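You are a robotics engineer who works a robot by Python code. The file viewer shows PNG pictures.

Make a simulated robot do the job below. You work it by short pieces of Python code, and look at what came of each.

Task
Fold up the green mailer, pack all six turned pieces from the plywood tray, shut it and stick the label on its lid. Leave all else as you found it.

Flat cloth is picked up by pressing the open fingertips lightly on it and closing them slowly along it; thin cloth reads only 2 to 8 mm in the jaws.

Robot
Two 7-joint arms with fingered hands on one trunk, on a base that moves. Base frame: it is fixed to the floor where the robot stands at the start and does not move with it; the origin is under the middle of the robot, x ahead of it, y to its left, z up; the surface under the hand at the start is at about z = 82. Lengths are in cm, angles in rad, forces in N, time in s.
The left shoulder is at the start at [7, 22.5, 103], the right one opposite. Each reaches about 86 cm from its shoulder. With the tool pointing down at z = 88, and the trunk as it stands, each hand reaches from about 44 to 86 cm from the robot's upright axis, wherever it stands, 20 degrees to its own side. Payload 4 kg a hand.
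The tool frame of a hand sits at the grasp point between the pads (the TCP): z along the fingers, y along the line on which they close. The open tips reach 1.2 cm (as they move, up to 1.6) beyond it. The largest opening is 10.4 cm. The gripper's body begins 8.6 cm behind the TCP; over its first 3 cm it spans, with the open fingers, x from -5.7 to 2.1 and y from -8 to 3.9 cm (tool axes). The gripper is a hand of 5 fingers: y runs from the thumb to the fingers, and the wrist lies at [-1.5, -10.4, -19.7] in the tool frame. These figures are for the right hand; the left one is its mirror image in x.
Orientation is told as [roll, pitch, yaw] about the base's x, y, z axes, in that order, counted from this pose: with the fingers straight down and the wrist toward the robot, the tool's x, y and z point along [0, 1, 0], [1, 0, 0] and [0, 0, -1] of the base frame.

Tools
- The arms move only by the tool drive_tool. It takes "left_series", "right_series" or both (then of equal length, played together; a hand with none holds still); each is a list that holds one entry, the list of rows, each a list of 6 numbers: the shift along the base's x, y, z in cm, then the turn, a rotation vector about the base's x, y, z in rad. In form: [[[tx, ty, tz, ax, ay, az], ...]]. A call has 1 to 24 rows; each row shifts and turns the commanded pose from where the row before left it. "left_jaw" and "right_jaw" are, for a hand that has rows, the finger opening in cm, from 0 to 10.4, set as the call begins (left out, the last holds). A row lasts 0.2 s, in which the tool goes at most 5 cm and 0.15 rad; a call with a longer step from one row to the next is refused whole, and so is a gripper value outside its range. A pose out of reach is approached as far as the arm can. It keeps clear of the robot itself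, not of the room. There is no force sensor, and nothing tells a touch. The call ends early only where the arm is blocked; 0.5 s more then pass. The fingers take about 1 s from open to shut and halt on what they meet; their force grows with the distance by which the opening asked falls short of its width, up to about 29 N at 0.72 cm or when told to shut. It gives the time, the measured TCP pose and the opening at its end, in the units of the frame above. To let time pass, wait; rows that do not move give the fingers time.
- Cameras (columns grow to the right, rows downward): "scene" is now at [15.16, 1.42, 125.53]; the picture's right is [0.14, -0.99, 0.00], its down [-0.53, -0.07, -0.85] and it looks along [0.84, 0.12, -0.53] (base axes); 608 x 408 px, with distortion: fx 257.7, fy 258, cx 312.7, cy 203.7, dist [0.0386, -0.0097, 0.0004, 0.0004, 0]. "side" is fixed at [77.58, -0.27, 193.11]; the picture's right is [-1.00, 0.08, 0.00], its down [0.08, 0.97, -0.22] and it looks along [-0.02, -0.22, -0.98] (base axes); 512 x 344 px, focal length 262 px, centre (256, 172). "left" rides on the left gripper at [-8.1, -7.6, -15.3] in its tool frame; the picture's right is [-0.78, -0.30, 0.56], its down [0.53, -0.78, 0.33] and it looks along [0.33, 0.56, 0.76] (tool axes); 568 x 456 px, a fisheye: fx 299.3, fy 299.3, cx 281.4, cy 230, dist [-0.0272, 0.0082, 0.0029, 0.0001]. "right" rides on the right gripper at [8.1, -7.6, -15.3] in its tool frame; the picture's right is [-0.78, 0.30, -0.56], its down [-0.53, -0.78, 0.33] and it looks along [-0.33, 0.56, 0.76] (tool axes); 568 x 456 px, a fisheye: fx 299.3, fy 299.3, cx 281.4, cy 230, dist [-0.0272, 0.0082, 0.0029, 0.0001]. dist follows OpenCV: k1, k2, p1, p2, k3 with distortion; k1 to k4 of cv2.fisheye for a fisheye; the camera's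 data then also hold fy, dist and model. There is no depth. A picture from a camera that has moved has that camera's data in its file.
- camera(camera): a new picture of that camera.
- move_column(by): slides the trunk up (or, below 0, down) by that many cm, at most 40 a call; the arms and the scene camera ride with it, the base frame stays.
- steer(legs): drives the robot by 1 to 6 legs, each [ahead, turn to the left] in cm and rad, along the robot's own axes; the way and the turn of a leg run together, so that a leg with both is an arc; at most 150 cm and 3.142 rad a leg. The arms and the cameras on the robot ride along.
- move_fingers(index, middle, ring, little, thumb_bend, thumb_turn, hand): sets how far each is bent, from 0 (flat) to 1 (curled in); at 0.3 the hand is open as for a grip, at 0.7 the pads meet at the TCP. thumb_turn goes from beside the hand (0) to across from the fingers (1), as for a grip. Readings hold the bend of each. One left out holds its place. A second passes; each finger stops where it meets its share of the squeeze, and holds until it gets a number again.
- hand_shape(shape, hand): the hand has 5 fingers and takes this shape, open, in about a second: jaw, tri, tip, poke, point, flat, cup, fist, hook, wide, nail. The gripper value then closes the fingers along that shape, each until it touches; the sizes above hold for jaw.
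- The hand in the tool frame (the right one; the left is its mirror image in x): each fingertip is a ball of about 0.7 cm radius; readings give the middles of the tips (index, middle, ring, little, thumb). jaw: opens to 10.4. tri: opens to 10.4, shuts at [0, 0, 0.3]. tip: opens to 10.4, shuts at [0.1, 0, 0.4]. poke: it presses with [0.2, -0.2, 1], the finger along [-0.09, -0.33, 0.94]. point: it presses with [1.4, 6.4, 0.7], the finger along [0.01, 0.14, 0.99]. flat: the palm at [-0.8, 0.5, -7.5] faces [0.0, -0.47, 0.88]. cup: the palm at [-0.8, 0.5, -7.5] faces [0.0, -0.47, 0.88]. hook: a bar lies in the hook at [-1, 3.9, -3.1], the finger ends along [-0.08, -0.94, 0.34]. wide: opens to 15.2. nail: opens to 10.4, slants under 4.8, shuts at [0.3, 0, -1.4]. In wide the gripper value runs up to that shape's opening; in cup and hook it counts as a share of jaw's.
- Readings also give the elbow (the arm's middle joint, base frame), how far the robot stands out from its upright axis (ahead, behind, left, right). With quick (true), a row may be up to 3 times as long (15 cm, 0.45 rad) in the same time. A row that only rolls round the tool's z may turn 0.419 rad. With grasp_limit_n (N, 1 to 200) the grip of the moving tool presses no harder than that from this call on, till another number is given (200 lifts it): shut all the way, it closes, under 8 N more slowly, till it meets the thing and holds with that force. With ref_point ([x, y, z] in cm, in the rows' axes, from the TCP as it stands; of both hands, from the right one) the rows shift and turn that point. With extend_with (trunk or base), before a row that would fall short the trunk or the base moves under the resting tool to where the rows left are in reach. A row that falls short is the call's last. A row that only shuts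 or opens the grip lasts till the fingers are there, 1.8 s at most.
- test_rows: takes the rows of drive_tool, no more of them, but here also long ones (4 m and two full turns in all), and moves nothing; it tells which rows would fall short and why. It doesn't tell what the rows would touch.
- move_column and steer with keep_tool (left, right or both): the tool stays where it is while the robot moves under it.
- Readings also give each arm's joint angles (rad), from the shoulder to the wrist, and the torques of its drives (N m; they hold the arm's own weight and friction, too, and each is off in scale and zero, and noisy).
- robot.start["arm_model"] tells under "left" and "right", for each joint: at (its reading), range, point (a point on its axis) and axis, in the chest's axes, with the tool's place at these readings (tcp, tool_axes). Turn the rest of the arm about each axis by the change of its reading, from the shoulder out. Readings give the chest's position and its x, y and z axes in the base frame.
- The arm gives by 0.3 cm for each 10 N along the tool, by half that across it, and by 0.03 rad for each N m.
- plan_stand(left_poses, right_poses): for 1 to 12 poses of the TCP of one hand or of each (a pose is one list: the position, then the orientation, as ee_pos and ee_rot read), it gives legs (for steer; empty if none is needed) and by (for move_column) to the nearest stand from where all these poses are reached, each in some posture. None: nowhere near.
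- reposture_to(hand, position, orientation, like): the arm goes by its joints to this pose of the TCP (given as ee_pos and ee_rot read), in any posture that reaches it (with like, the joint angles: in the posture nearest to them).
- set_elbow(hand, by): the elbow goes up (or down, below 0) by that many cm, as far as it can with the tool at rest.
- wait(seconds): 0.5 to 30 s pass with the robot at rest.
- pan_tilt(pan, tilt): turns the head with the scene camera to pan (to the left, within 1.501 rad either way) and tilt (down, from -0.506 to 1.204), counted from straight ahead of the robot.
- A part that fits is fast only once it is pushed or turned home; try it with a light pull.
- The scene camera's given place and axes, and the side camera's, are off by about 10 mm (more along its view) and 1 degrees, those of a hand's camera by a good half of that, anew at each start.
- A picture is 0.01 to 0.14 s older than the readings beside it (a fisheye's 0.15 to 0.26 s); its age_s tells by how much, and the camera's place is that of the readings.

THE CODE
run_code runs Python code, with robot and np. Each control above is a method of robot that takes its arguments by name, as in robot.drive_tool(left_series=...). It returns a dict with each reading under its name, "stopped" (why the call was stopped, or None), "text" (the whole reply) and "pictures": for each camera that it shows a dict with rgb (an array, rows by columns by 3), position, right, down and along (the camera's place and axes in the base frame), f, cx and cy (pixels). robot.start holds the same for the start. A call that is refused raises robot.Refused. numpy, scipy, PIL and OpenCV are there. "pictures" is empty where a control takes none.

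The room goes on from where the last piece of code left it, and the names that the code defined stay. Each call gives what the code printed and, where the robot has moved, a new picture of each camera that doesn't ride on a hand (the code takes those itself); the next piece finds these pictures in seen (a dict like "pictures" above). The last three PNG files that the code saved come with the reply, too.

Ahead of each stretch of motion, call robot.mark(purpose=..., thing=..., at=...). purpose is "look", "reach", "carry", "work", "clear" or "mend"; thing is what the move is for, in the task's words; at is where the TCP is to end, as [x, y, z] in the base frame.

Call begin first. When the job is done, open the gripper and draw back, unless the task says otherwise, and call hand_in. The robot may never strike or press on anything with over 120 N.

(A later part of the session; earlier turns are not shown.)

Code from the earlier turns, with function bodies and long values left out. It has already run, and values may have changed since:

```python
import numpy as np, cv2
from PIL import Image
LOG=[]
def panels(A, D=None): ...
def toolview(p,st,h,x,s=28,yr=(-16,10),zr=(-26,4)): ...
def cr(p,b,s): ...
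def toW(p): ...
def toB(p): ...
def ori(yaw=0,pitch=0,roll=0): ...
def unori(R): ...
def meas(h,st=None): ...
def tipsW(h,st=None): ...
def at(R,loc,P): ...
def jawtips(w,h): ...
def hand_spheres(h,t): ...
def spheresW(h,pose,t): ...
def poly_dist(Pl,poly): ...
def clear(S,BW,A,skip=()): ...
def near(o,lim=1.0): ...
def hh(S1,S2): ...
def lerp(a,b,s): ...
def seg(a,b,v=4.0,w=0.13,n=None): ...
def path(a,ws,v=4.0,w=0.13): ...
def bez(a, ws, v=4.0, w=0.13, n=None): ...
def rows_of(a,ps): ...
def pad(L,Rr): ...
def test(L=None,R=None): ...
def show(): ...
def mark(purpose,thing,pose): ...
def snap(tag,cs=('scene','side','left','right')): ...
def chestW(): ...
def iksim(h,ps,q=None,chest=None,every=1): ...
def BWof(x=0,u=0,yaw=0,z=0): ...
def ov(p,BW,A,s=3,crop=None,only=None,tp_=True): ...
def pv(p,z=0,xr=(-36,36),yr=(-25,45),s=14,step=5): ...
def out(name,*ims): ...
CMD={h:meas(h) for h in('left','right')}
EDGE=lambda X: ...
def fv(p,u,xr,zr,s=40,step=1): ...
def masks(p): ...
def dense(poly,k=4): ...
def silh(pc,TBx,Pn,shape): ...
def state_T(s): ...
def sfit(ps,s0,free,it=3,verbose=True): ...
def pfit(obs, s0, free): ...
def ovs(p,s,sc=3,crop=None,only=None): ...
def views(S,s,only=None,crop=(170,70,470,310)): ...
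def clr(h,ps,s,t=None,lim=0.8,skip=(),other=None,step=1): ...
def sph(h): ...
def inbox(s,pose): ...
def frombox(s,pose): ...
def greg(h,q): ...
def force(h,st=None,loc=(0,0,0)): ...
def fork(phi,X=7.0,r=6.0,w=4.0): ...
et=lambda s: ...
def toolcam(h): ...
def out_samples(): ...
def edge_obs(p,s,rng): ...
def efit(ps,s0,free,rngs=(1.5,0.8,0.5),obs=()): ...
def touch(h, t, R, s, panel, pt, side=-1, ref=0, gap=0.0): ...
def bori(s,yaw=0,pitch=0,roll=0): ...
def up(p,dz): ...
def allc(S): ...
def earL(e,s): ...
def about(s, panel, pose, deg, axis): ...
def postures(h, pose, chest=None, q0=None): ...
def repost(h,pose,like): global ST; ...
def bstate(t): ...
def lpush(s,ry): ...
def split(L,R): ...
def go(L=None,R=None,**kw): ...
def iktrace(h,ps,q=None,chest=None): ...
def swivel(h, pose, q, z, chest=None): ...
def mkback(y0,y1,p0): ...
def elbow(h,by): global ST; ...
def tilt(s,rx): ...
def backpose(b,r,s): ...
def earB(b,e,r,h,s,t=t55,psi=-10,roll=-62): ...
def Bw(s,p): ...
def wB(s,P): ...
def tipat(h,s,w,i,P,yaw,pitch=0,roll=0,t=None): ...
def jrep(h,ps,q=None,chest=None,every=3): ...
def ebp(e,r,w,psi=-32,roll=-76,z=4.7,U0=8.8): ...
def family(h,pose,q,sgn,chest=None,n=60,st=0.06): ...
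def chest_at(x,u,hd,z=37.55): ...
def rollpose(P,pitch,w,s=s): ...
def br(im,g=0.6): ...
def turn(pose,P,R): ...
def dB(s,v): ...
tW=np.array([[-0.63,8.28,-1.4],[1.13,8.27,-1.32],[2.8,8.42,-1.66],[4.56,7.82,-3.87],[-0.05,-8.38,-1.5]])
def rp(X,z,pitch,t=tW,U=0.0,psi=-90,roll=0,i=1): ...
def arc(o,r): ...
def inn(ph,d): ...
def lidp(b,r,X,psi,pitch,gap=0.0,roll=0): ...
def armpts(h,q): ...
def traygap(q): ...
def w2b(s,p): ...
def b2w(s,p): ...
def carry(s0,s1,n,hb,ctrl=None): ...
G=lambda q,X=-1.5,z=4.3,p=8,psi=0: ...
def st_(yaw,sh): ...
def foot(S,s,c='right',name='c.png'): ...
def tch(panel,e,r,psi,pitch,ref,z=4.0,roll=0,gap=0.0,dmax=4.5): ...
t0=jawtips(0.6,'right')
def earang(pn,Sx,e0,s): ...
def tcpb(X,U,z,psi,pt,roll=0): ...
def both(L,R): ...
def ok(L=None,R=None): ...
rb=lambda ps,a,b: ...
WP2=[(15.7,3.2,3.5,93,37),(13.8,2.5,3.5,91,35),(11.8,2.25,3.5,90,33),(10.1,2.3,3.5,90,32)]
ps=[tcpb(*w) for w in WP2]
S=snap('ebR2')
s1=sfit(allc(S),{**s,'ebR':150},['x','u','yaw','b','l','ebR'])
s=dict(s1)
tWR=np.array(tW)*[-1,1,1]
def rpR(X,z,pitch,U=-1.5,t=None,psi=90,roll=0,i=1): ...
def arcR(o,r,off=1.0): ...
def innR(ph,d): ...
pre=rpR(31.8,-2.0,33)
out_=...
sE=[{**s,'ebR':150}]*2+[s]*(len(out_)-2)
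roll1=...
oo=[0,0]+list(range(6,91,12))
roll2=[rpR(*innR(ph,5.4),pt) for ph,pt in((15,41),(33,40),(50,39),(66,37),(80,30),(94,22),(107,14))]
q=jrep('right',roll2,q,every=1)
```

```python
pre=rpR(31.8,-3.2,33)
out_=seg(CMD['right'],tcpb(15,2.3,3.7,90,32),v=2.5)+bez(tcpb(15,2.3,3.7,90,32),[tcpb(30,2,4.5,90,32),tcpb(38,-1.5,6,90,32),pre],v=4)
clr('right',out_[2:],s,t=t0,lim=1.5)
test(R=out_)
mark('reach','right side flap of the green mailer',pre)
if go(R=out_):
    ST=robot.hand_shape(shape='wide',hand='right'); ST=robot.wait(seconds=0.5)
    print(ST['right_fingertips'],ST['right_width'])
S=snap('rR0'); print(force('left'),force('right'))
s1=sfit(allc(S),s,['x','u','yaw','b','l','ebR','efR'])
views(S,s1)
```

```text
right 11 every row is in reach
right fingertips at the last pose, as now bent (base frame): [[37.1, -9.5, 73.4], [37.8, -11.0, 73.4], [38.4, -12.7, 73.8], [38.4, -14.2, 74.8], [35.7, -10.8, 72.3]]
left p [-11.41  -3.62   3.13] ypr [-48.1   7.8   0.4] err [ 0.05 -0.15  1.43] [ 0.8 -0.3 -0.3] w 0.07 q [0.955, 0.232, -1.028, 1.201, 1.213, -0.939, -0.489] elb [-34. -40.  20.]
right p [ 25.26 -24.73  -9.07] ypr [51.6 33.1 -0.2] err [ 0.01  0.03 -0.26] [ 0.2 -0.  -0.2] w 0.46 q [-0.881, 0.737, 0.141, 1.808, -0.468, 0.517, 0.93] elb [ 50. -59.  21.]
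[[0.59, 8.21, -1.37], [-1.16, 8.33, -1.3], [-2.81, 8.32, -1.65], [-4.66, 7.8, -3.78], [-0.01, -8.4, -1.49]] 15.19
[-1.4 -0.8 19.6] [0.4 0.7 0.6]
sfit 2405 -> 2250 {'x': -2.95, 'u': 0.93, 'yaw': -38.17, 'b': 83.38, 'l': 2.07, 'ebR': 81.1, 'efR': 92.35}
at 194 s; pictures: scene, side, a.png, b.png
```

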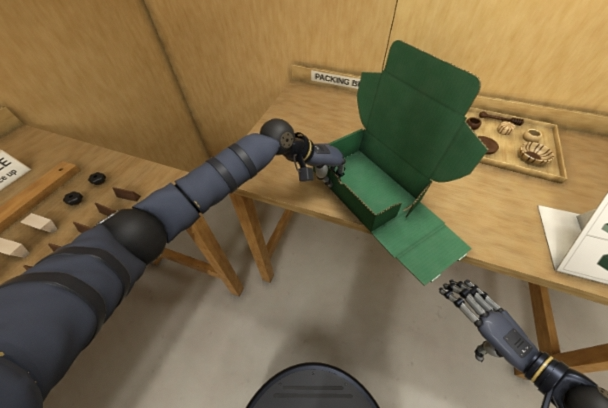

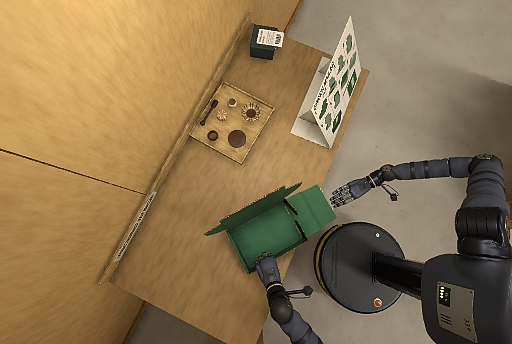

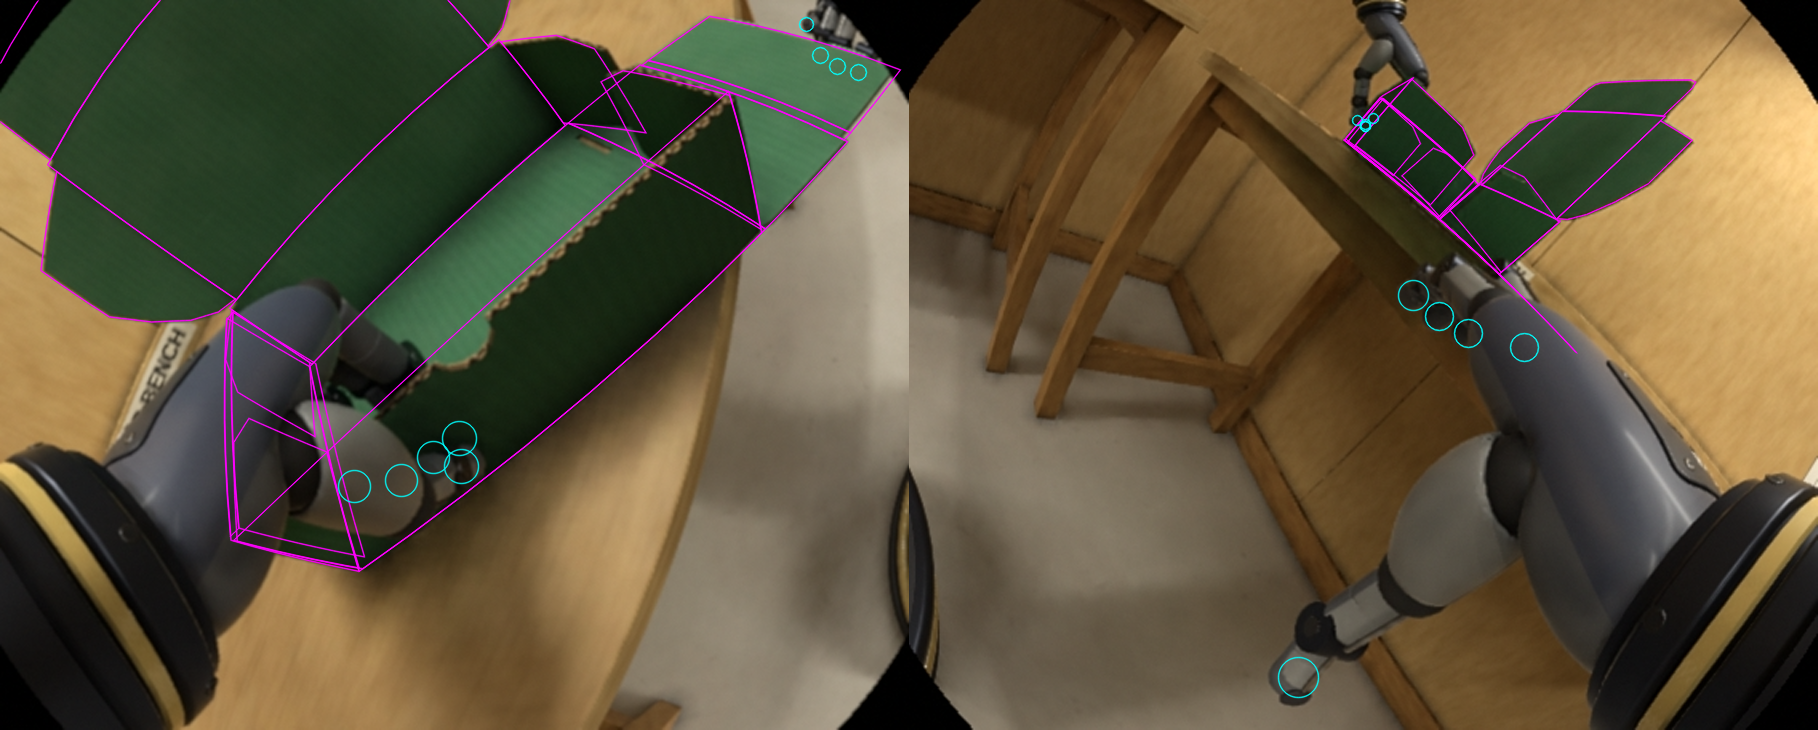

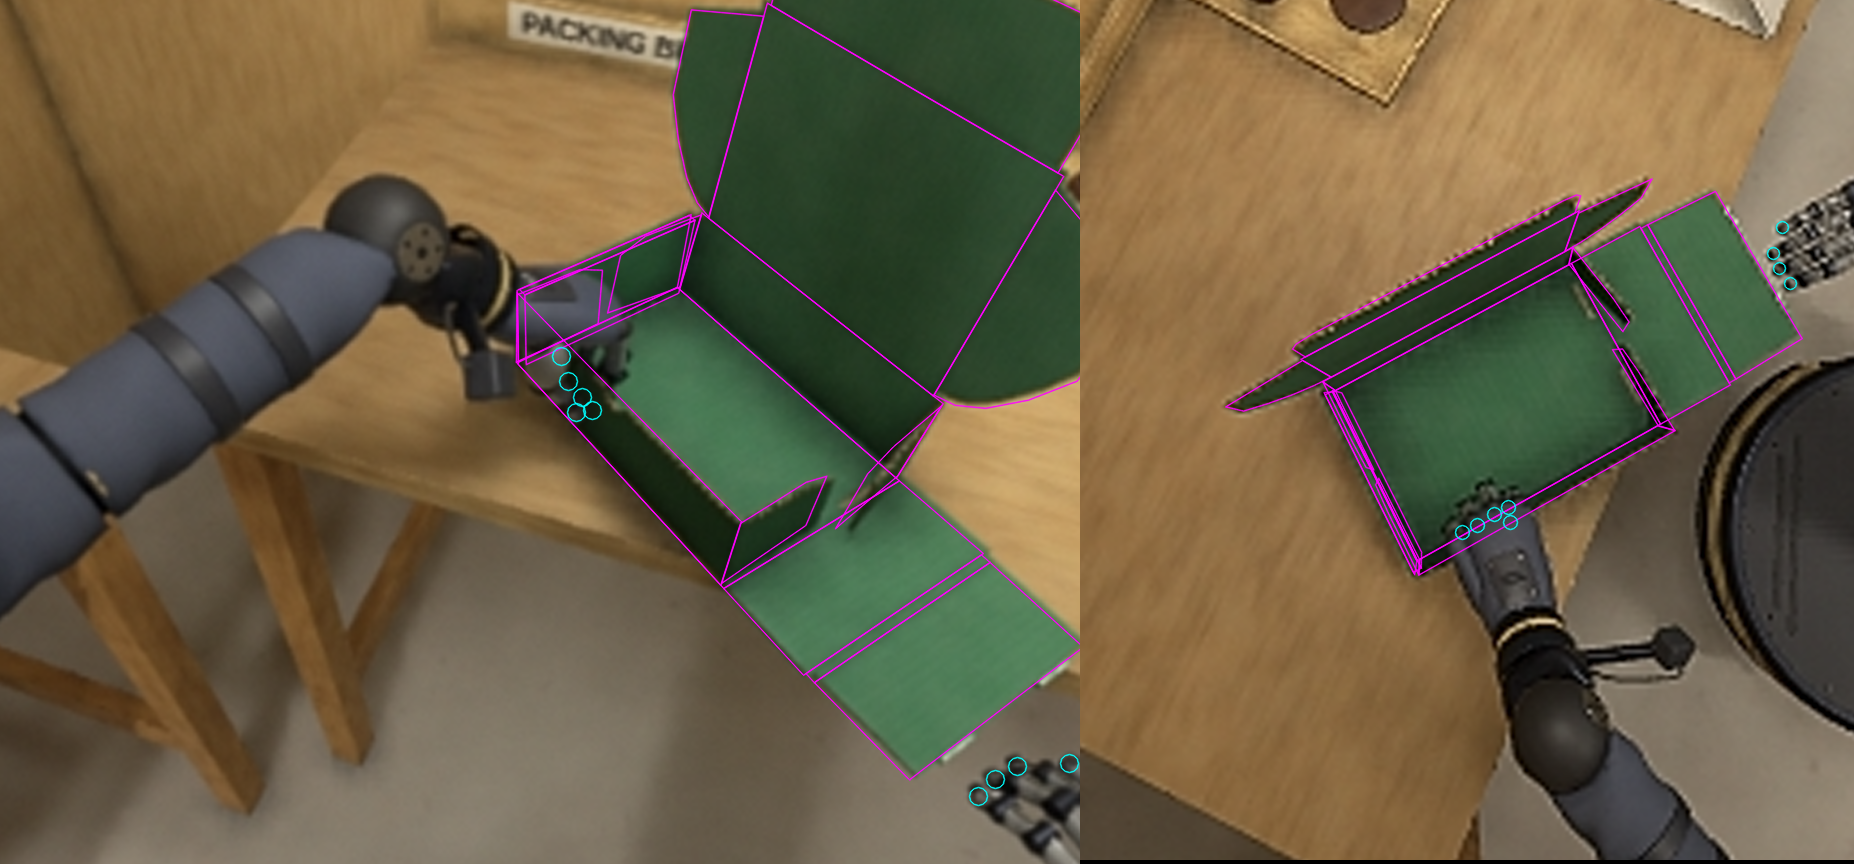

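```python
s=dict(s1); s['efR']=89; s['ebR']=79
def ptc(o): return 35+10*min(1,max(0,o)/40)-3*max(0,(o-60)/30)
roll1=[rpR(29.3,-3.3,33),rpR(27.3,-2.9,34)]+[rpR(*arcR(o,14.0-0.5*o/90),ptc(o)) for o in (-2,6,15,25,36,47,58)]
clr('right',roll1,s,t=tWR,lim=1.5,skip=('iR',))
mark('work','right side wall of the green mailer',roll1[-1])
go(R=roll1)
S=snap('rR1'); print(force('left'),force('right'))
s1=sfit(allc(S),{**s,'oR':55,'sR':5,'iR':5},['x','u','yaw','oR','iR','ebR'])
views(S,s1)
```

```text
left p [-11.41  -3.6    3.12] ypr [-48.1   7.8   0.4] err [ 0.05 -0.13  1.42] [ 0.8 -0.3 -0.3] w 0.07 q [0.955, 0.232, -1.028, 1.201, 1.213, -0.937, -0.489] elb [-34. -40.  20.]
right p [ 15.59 -17.14   3.96] ypr [51.7 45.3 -0.2] err [-0.28  0.07 -0.33] [ 0.3  0.2 -0.1] w 15.18 q [-0.707, 0.85, 0.099, 2.091, -0.389, 0.274, 1.054] elb [ 50. -53.  20.]
[-1.9 -0.7 19.8] [-1.   1.1 -1.4]
sfit 5735 -> 3042 {'x': -3.02, 'u': 1.0, 'yaw': -38.04, 'oR': 30.23, 'iR': 40.13, 'ebR': 81.46}
at 196 s; pictures: scene, side, a.png, b.png
```

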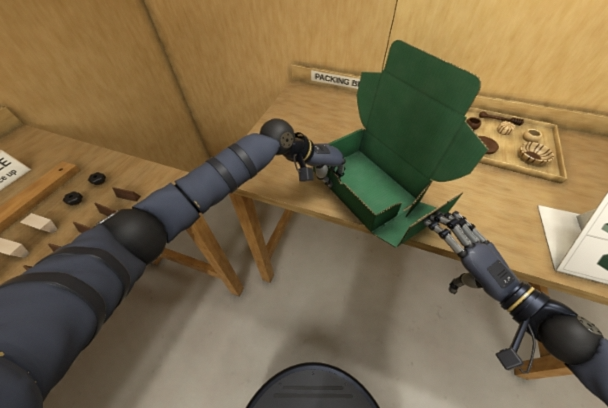

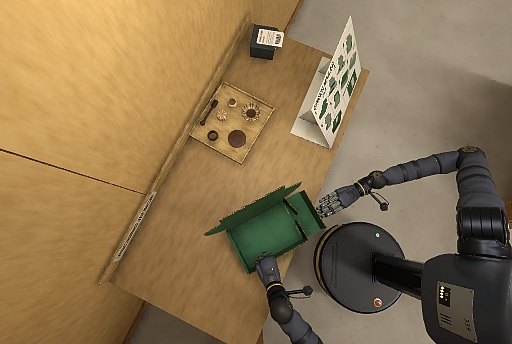

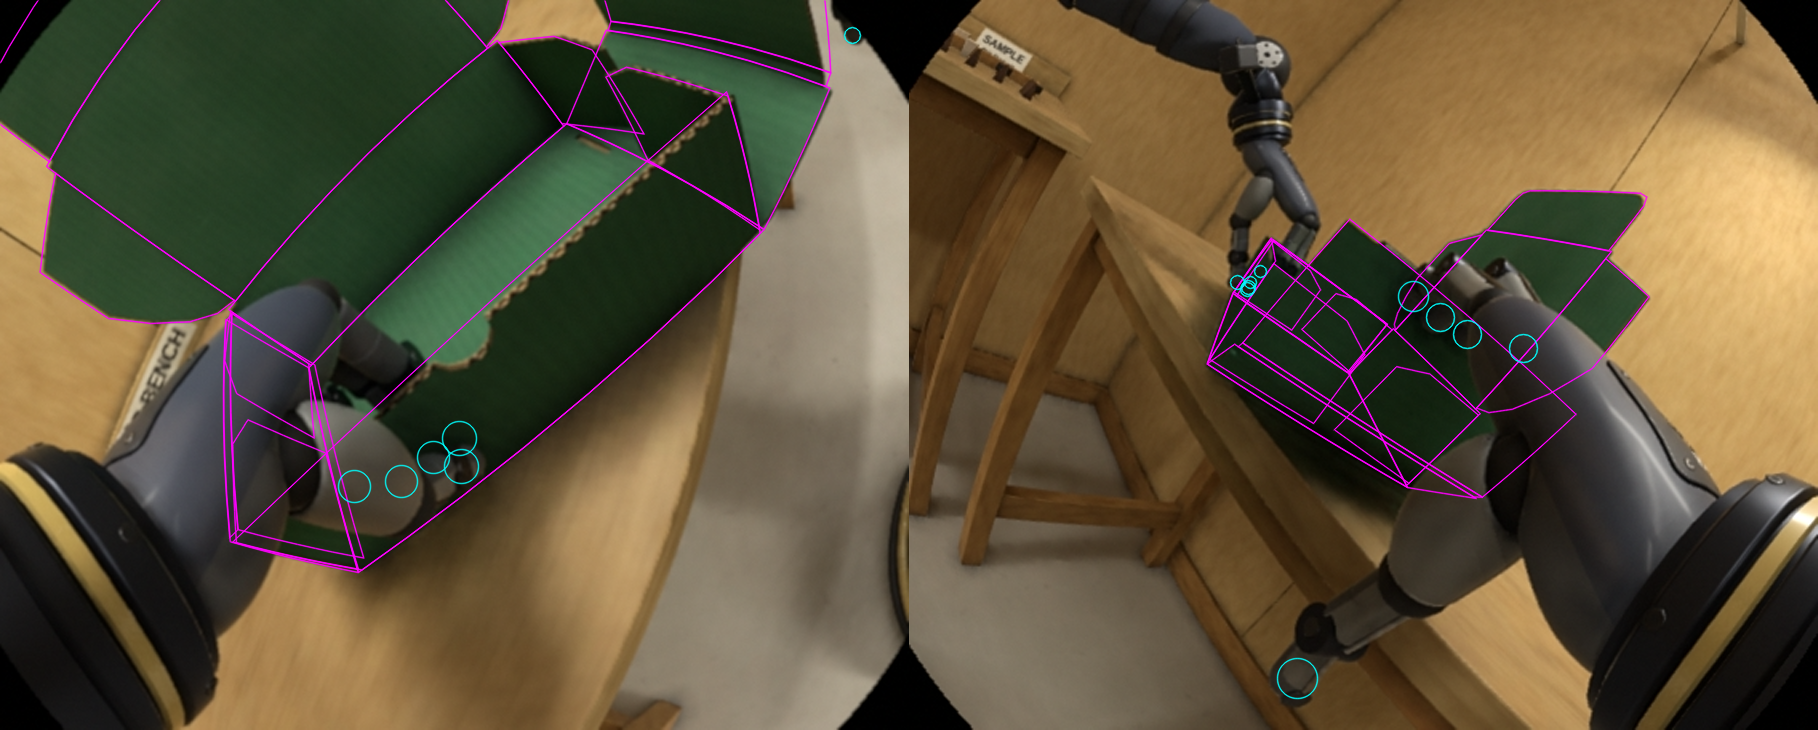

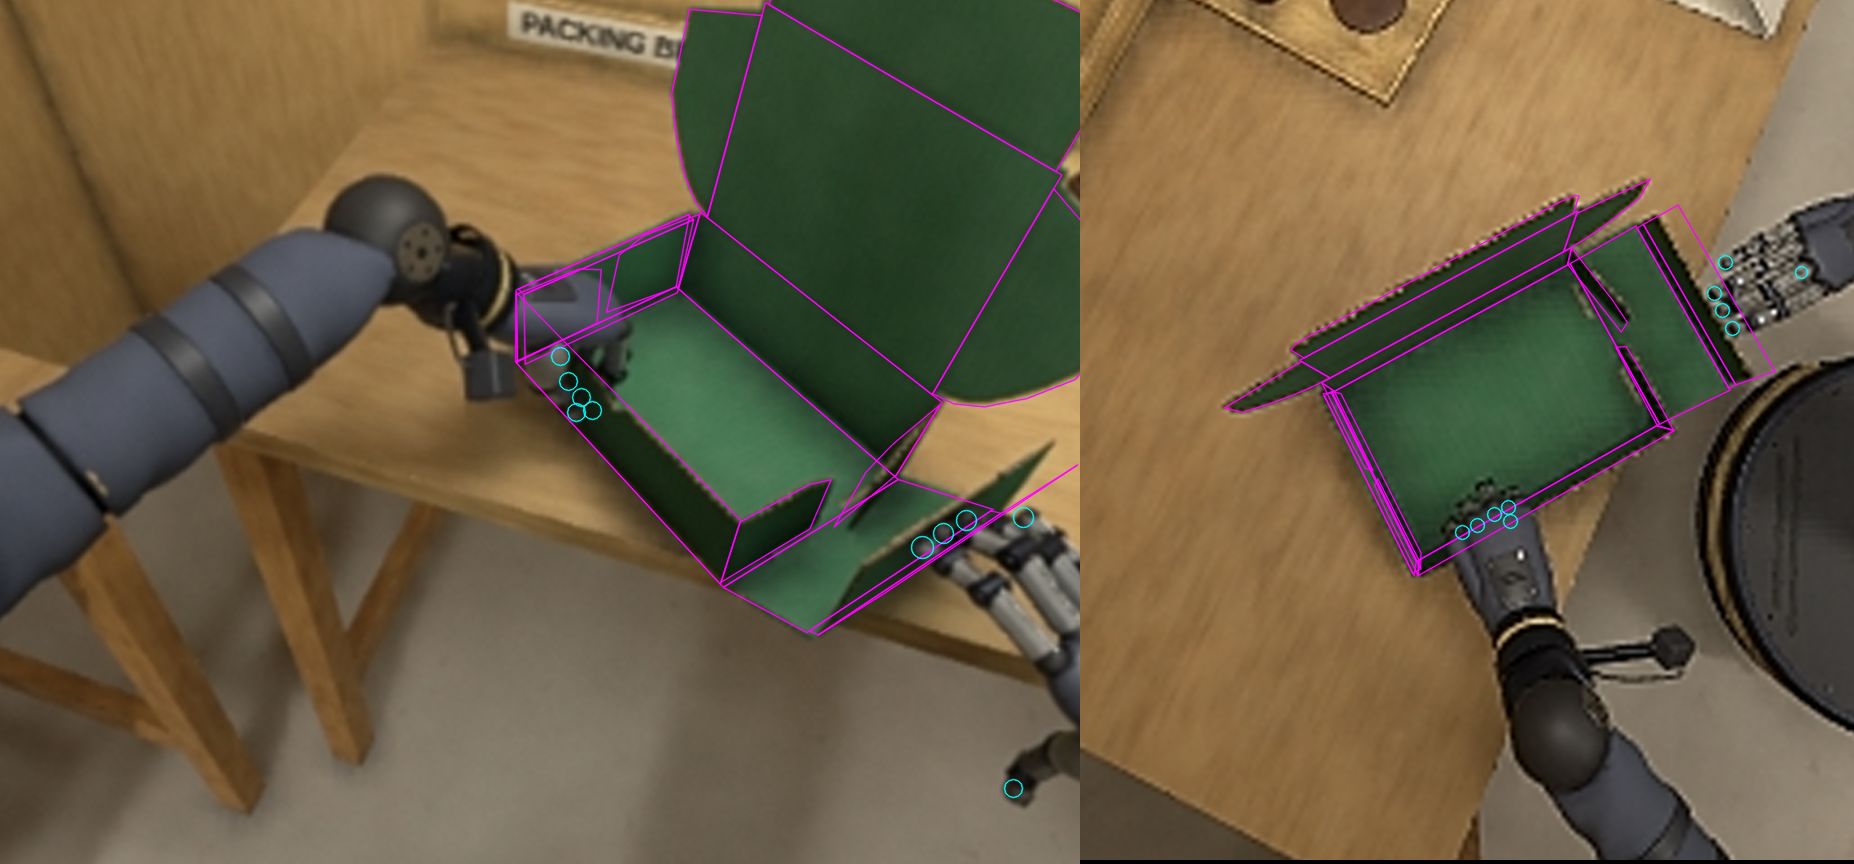

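```python
s1=sfit(allc(S),{**s1,'oR':32,'sR':28,'iR':28},['oR','sR','iR'])
views(S,s1)
print([ (i,p['tag']) for i,p in enumerate(LOG) if p['name']=='scene'][-45:])
tb=wB(s1,tipsW('right')); print(tb.round(2))
T,poly=panels(s1)['iR']; print(((tb-T[:3,3])@T[:3,:3]).round(2))
```

```text
sfit 3273 -> 2894 {'oR': 27.76, 'sR': 28.83, 'iR': 31.67}
[(110, 's27'), (114, 's28'), (118, 'c3'), (122, 'wide'), (126, 'T0'), (130, 'e80'), (134, 'e150'), (138, 'e150b'), (142, 'e150c'), (146, 'e150d'), (150, 'e150e'), (154, 'e150f'), (158, 'hold2'), (162, 'under'), (166, 'up'), (170, 'ph66'), (174, 'hook'), (178, 'pull'), (182, 'ph107'), (186, 'sq1'), (190, 'sq2'), (194, 'sq3'), (198, 'sq4'), (202, 'sq5'), (206, 'sq6'), (210, 'sq7'), (214, 'sq8'), (218, 'onb'), (222, 'rg'), (226, 'sq9'), (230, 'sq10'), (234, 'sq11'), (238, 'sq12'), (242, 'sq13'), (246, 'x'), (250, 'top'), (254, 't2'), (258, 't3'), (262, 'efR'), (266, 'ebR0'), (270, 'c2start'), (274, 'ebR1'), (278, 'ebR2'), (282, 'rR0'), (286, 'rR1')]
[[21.02 -3.38 10.8 ]
 [21.04 -1.66 10.84]
 [21.17 -0.   11.04]
 [23.06  1.83 12.18]
 [32.8  -2.83 -0.97]]
[[  6.61  -3.38  -0.59]
 [  6.64  -1.66  -0.61]
 [  6.86  -0.    -0.74]
 [  8.05   1.83  -2.59]
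 [ -4.79  -2.83 -12.73]]
at 196 s; pictures: a.png, b.png
```

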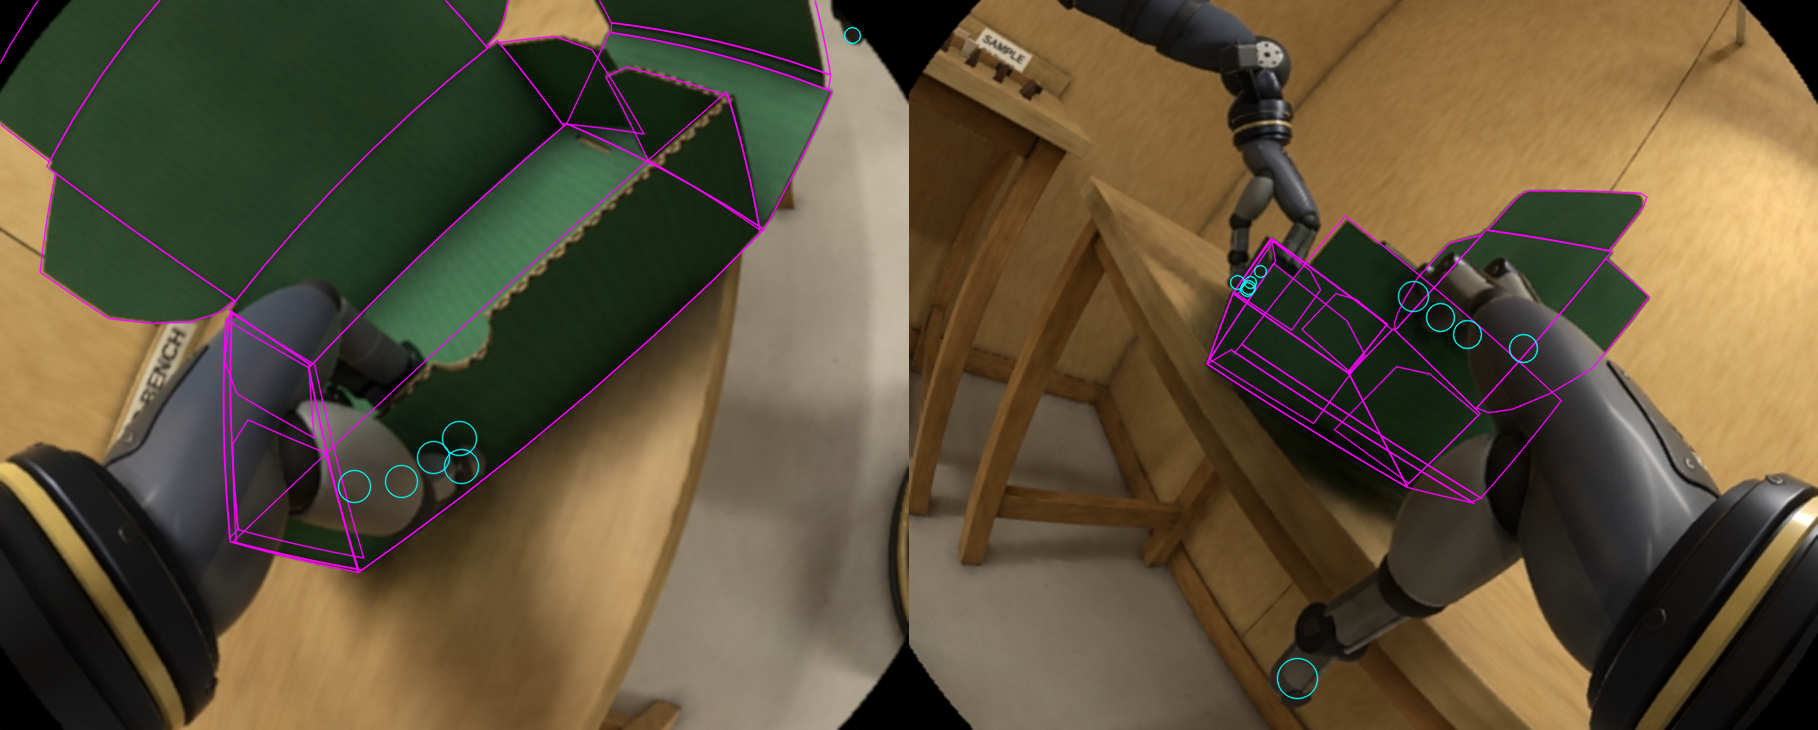

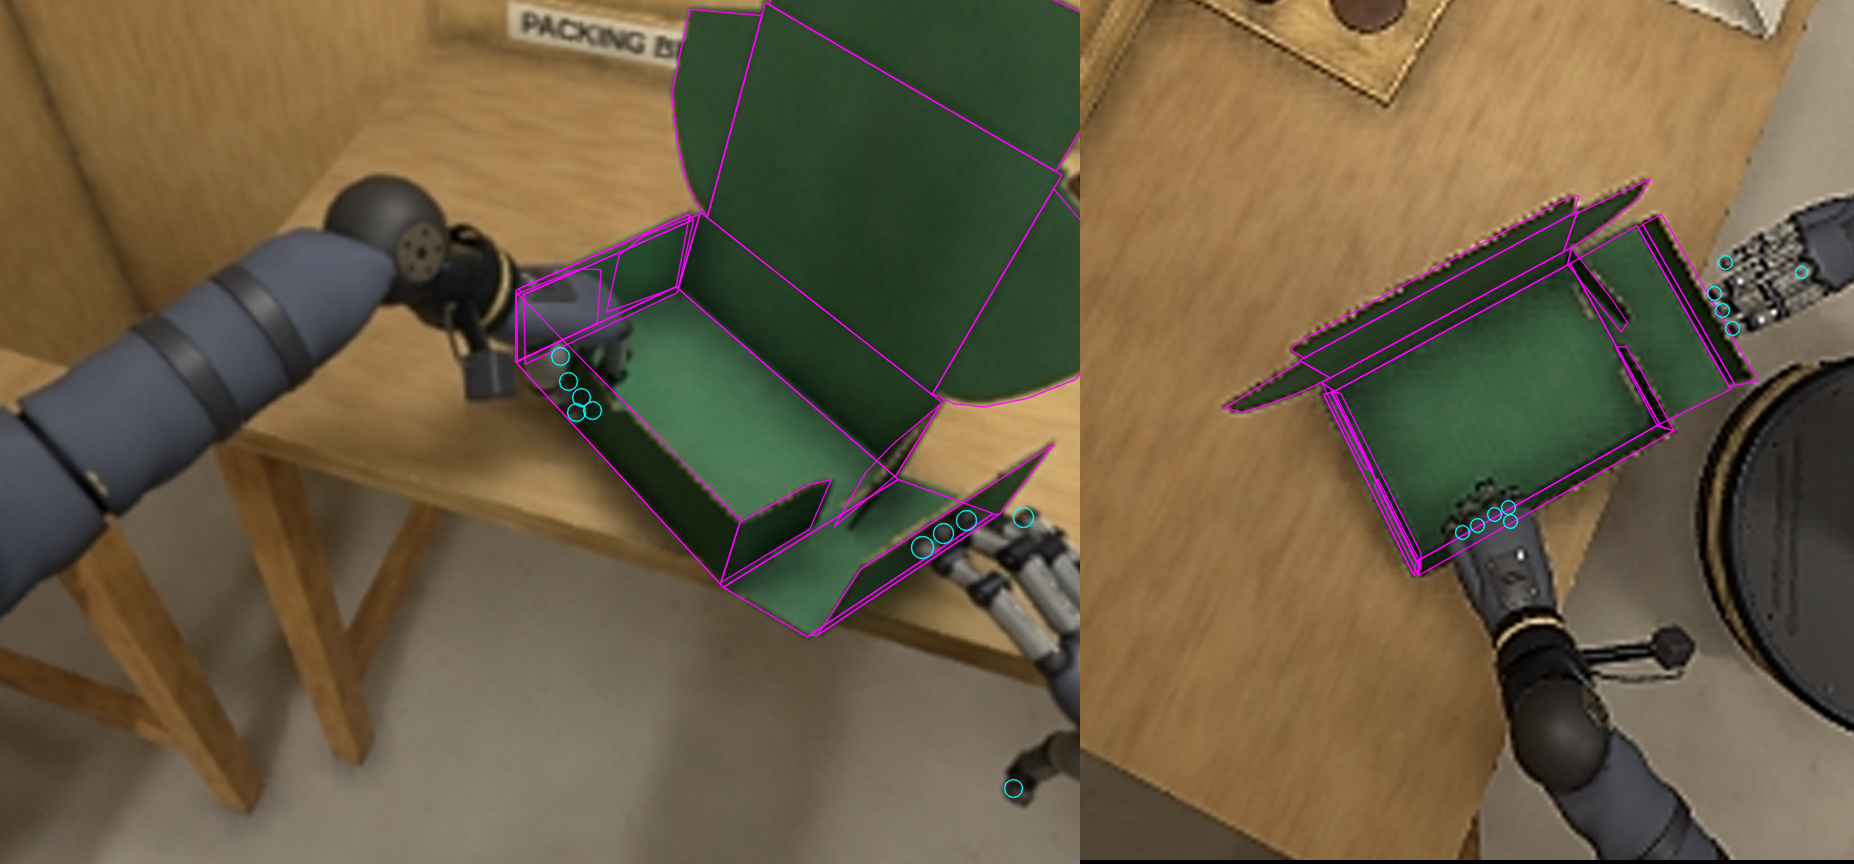

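```python
ims=[]
for i in (166,170,174,178,182,186):
    p=LOG[i]; st=p['st']; ims.append(cv2.resize(np.ascontiguousarray(br(p['rgb'],0.8)[90:330,110:410]),None,fx=2,fy=2,interpolation=cv2.INTER_CUBIC))
    m=meas('left',st); print(p['tag'],m[0].round(1),unori(m[1]).round(0),tipsW('left',st)[1].round(1),st['left_width'],force('left',st))
Image.fromarray(np.vstack([np.hstack(ims[:3]),np.hstack(ims[3:])])).save('c.png')
```

```text
up [ -7.2 -22.    7.4] [-3. 43. -0.] [ -8.1 -16.8  14.1] 15.22 [ 0.9 -1.1  0.1]
ph66 [ -6.9 -18.    5.4] [-2. 37.  0.] [ -7.8 -12.1  11.7] 15.22 [-0.1 -1.7  3.6]
hook [ -6.9 -17.8   5.2] [-3. 37.  0.] [ -7.7 -11.9  11.3] 15.21 [ 0.4 -1.7  3.8]
pull [ -6.9 -17.8   5.1] [-3. 37.  0.] [ -7.7 -12.   11.1] 15.17 [ 0.1 -2.3  2.9]
ph107 [ -6.9 -17.8   3.7] [-2. 13. -0.] [ -7.7 -10.    7. ] 15.21 [ 0.5 -0.7  3.2]
sq1 [ -6.9 -17.8   3.7] [-2. 13. -0.] [ -7.7 -10.    6.9] 10.41 [ 0.4 -0.8  3. ]
at 196 s; pictures: c.png
```

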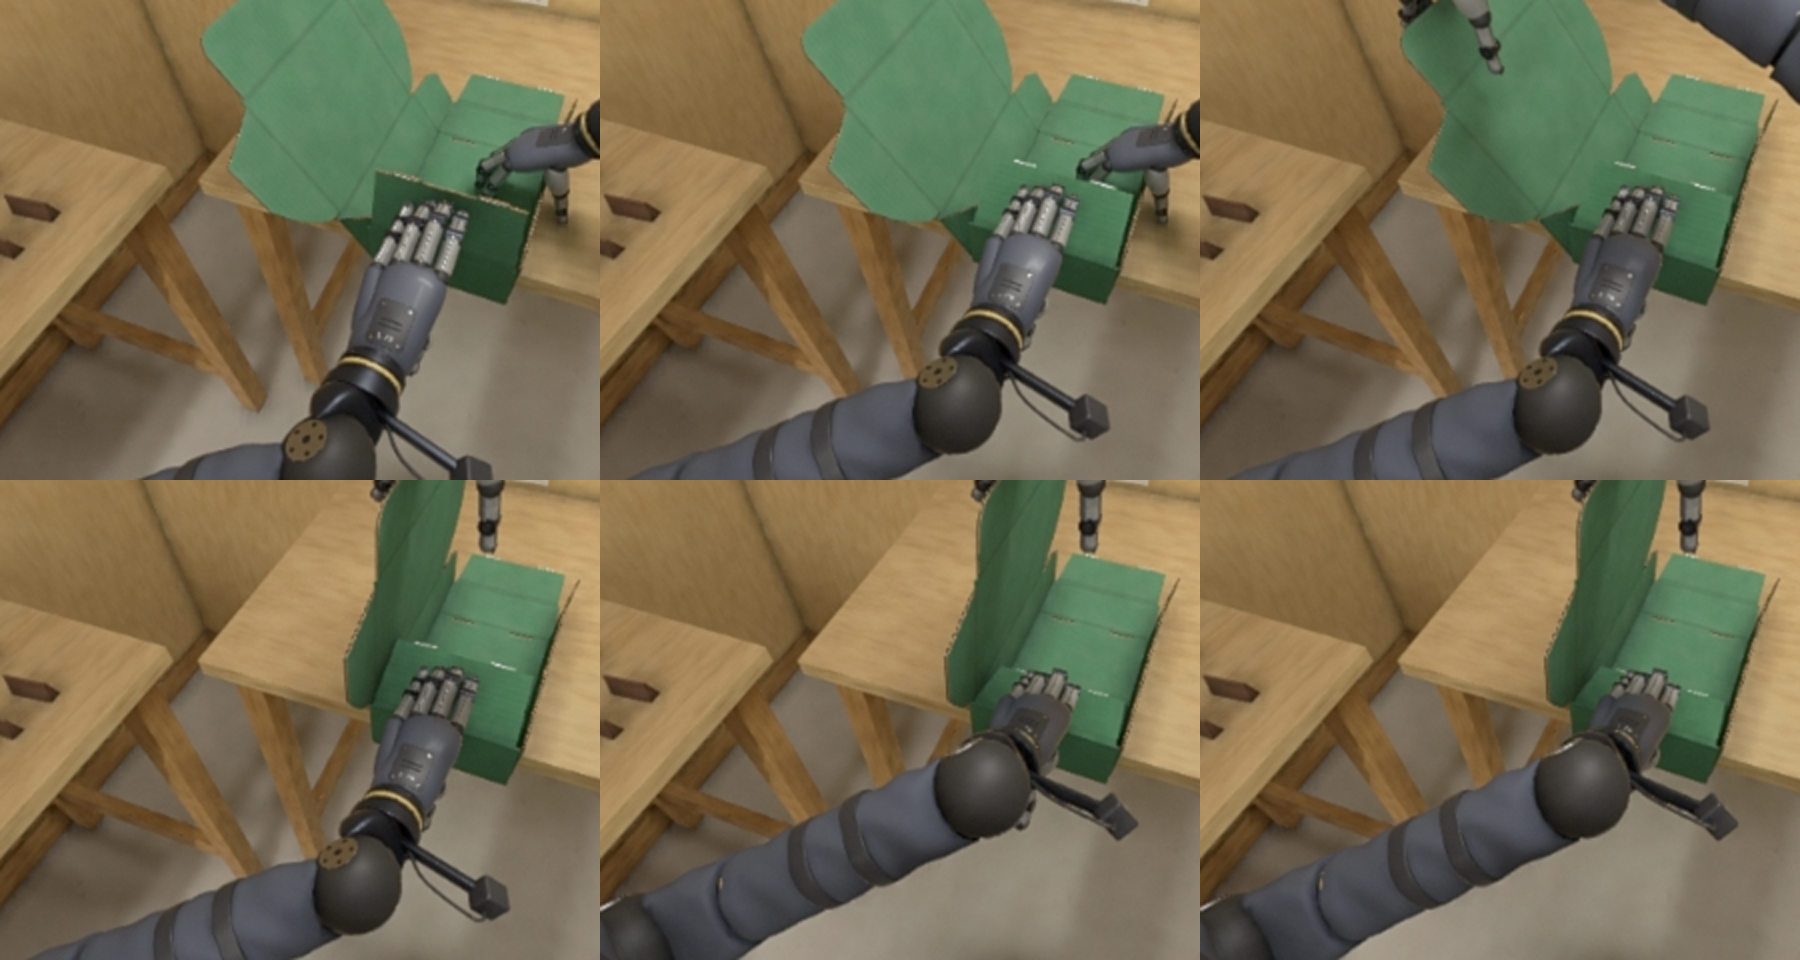

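```python
s=dict(s1)
def pol(a,r): a=np.radians(a); return 13+r*np.cos(a),r*np.sin(a)
roll2=[rpR(*pol(a,r),pt) for a,r,pt in((62,13.5,45),(72,13.3,44),(82,13.15,43),(92,13.0,42),(101,12.9,40))]
clr('right',roll2,s,t=tWR,lim=1.5,skip=('iR','sR','oR'),other=sph('left'))
mark('work','right side wall of the green mailer',roll2[-1])
go(R=roll2)
S=snap('rR2'); print(force('left'),force('right'))
s1=sfit(allc(S),{**s,'oR':70,'sR':30,'iR':30,'ebR':84},['x','u','yaw','oR','sR','iR','b'])
views(S,s1)
tb=wB(s1,tipsW('right')); T,poly=panels(s1)['iR']; print(((tb-T[:3,3])@T[:3,:3]).round(2))
```

```text
left p [-11.4   -3.6    3.12] ypr [-48.1   7.8   0.4] err [ 0.06 -0.13  1.42] [ 0.8 -0.3 -0.3] w 0.07 q [0.955, 0.232, -1.028, 1.201, 1.213, -0.937, -0.489] elb [-34. -40.  20.]
right p [  7.87 -10.75   6.21] ypr [51.8 40.5 -0.3] err [-0.11  0.19 -0.13] [ 0.5  0.2 -0.1] w 15.19 q [-0.087, 1.075, -0.466, 2.082, -0.293, -0.103, 1.166] elb [ 50. -40.  21.]
[-1.1 -0.1 18.9] [ 5.1 -3.2  2.3]
sfit 13221 -> 3400 {'x': -2.92, 'u': 1.01, 'yaw': -37.93, 'oR': 17.16, 'sR': 82.33, 'iR': -24.69, 'b': 83.47}
[[ 6.77 -3.27 11.97]
 [ 6.7  -1.48 12.13]
 [ 6.97  0.14 11.99]
 [ 8.68  1.98 10.61]
 [-0.33 -2.65 -3.06]]
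at 198 s; pictures: scene, side, a.png, b.png
```

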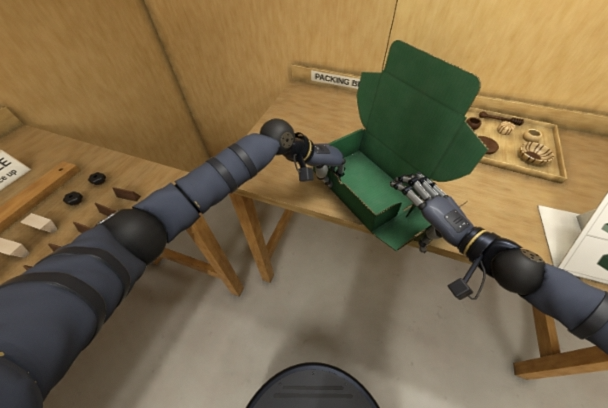

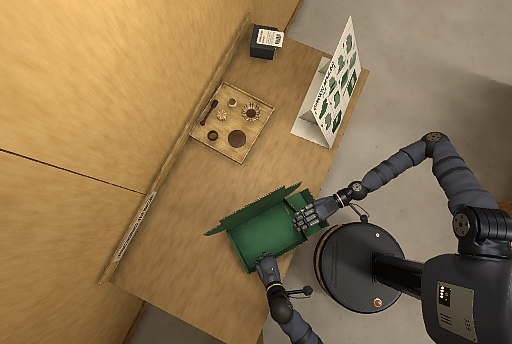

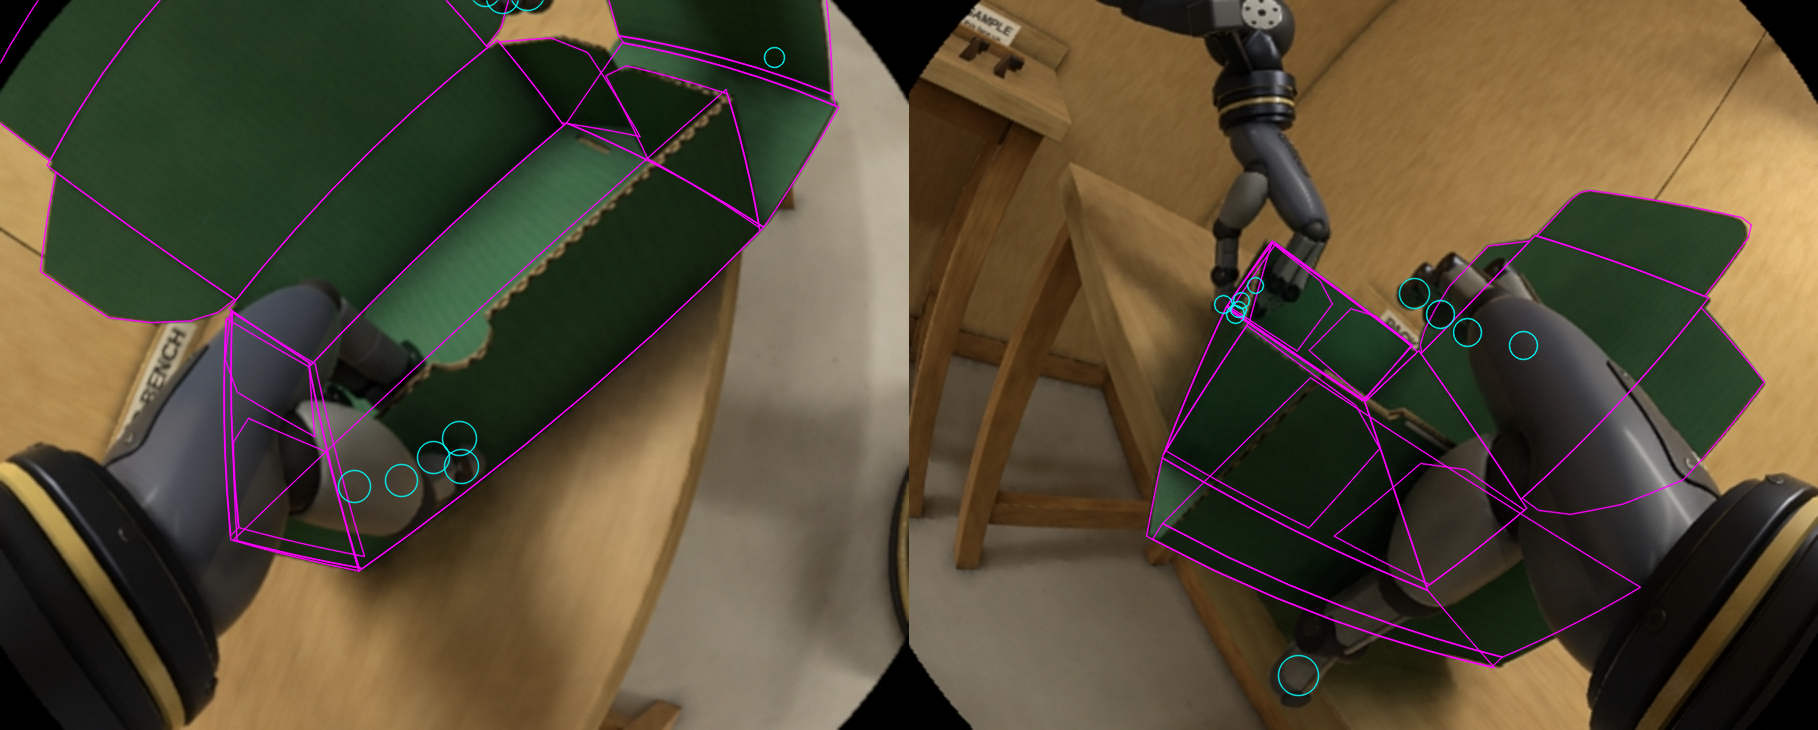

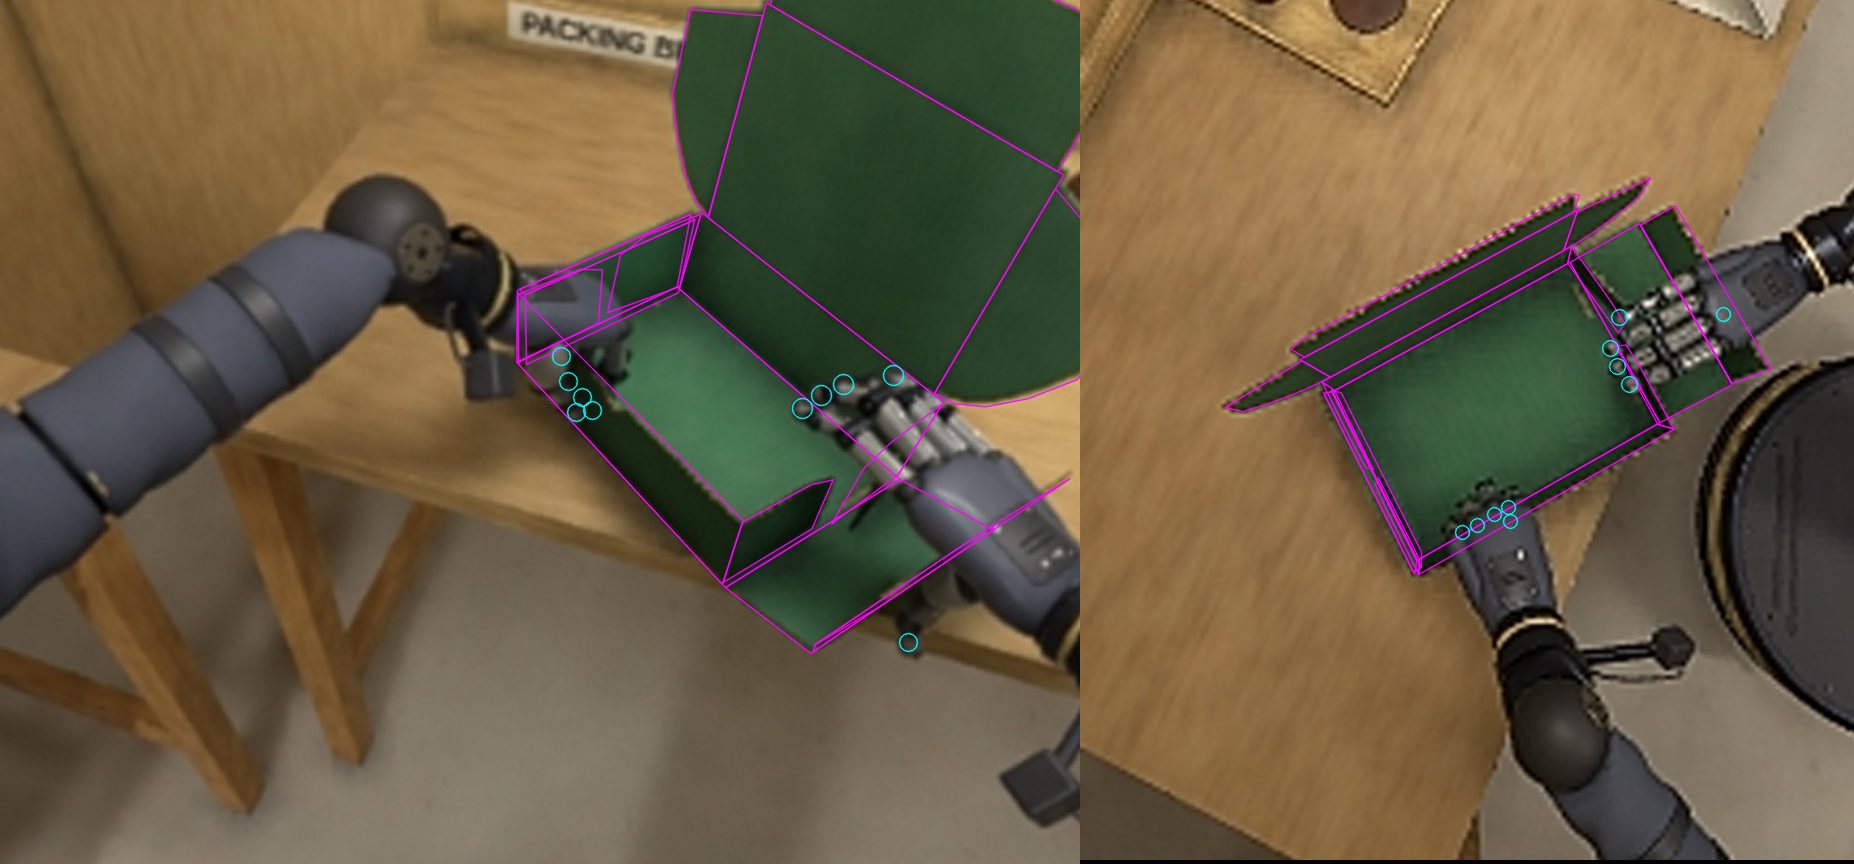

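```python
s={**s1,'oR':17,'sR':29,'iR':29}
bk=bez(CMD['right'],[rpR(24,13.5,42),rpR(31,13,44),rpR(30.5,5,44)],v=3.5)
clr('right',bk[2:],{**s,'oR':8,'sR':18,'iR':18},t=tWR,lim=1.5)
jrep('right',bk,every=3)
mark('mend','right side wall of the green mailer',bk[-1])
go(R=bk)
S=snap('rR3'); print(force('left'),force('right'))
s1=sfit(allc(S),{**s,'oR':8,'sR':15,'iR':15},['x','u','yaw','oR','sR','iR'])
views(S,s1)
```

```text
0 [-0.34  1.09 -0.24  2.13 -0.33 -0.03  1.19] e 0.0 elb [ 51. -44.  22.] marg 0.38
   3 [-0.93  0.89  0.3   2.17 -0.38  0.31  1.11] e 0.0 elb [ 52. -56.  24.] marg 0.22
   6 [-0.91  0.69  0.26  1.91 -0.41  0.62  0.95] e 0.0 elb [ 49. -60.  21.] marg 0.24
left p [-11.4   -3.6    3.11] ypr [-48.1   7.8   0.4] err [ 0.06 -0.13  1.41] [ 0.8 -0.3 -0.3] w 0.07 q [0.955, 0.232, -1.028, 1.201, 1.213, -0.937, -0.489] elb [-34. -40.  20.]
right p [ 23.27 -22.77  -1.93] ypr [51.9 44.3 -0.4] err [-0.22  0.14 -0.24] [ 0.5  0.  -0.2] w 15.19 q [-0.894, 0.667, 0.267, 1.904, -0.443, 0.632, 0.962] elb [ 49. -60.  20.]
[-1.7 -1.2 19.8] [1.4 0.1 1.5]
sfit 3128 -> 2977 {'x': -2.99, 'u': 1.01, 'yaw': -38.0, 'oR': 9.21, 'sR': 12.65, 'iR': 16.58}
at 200 s; pictures: scene, side, a.png, b.png
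```

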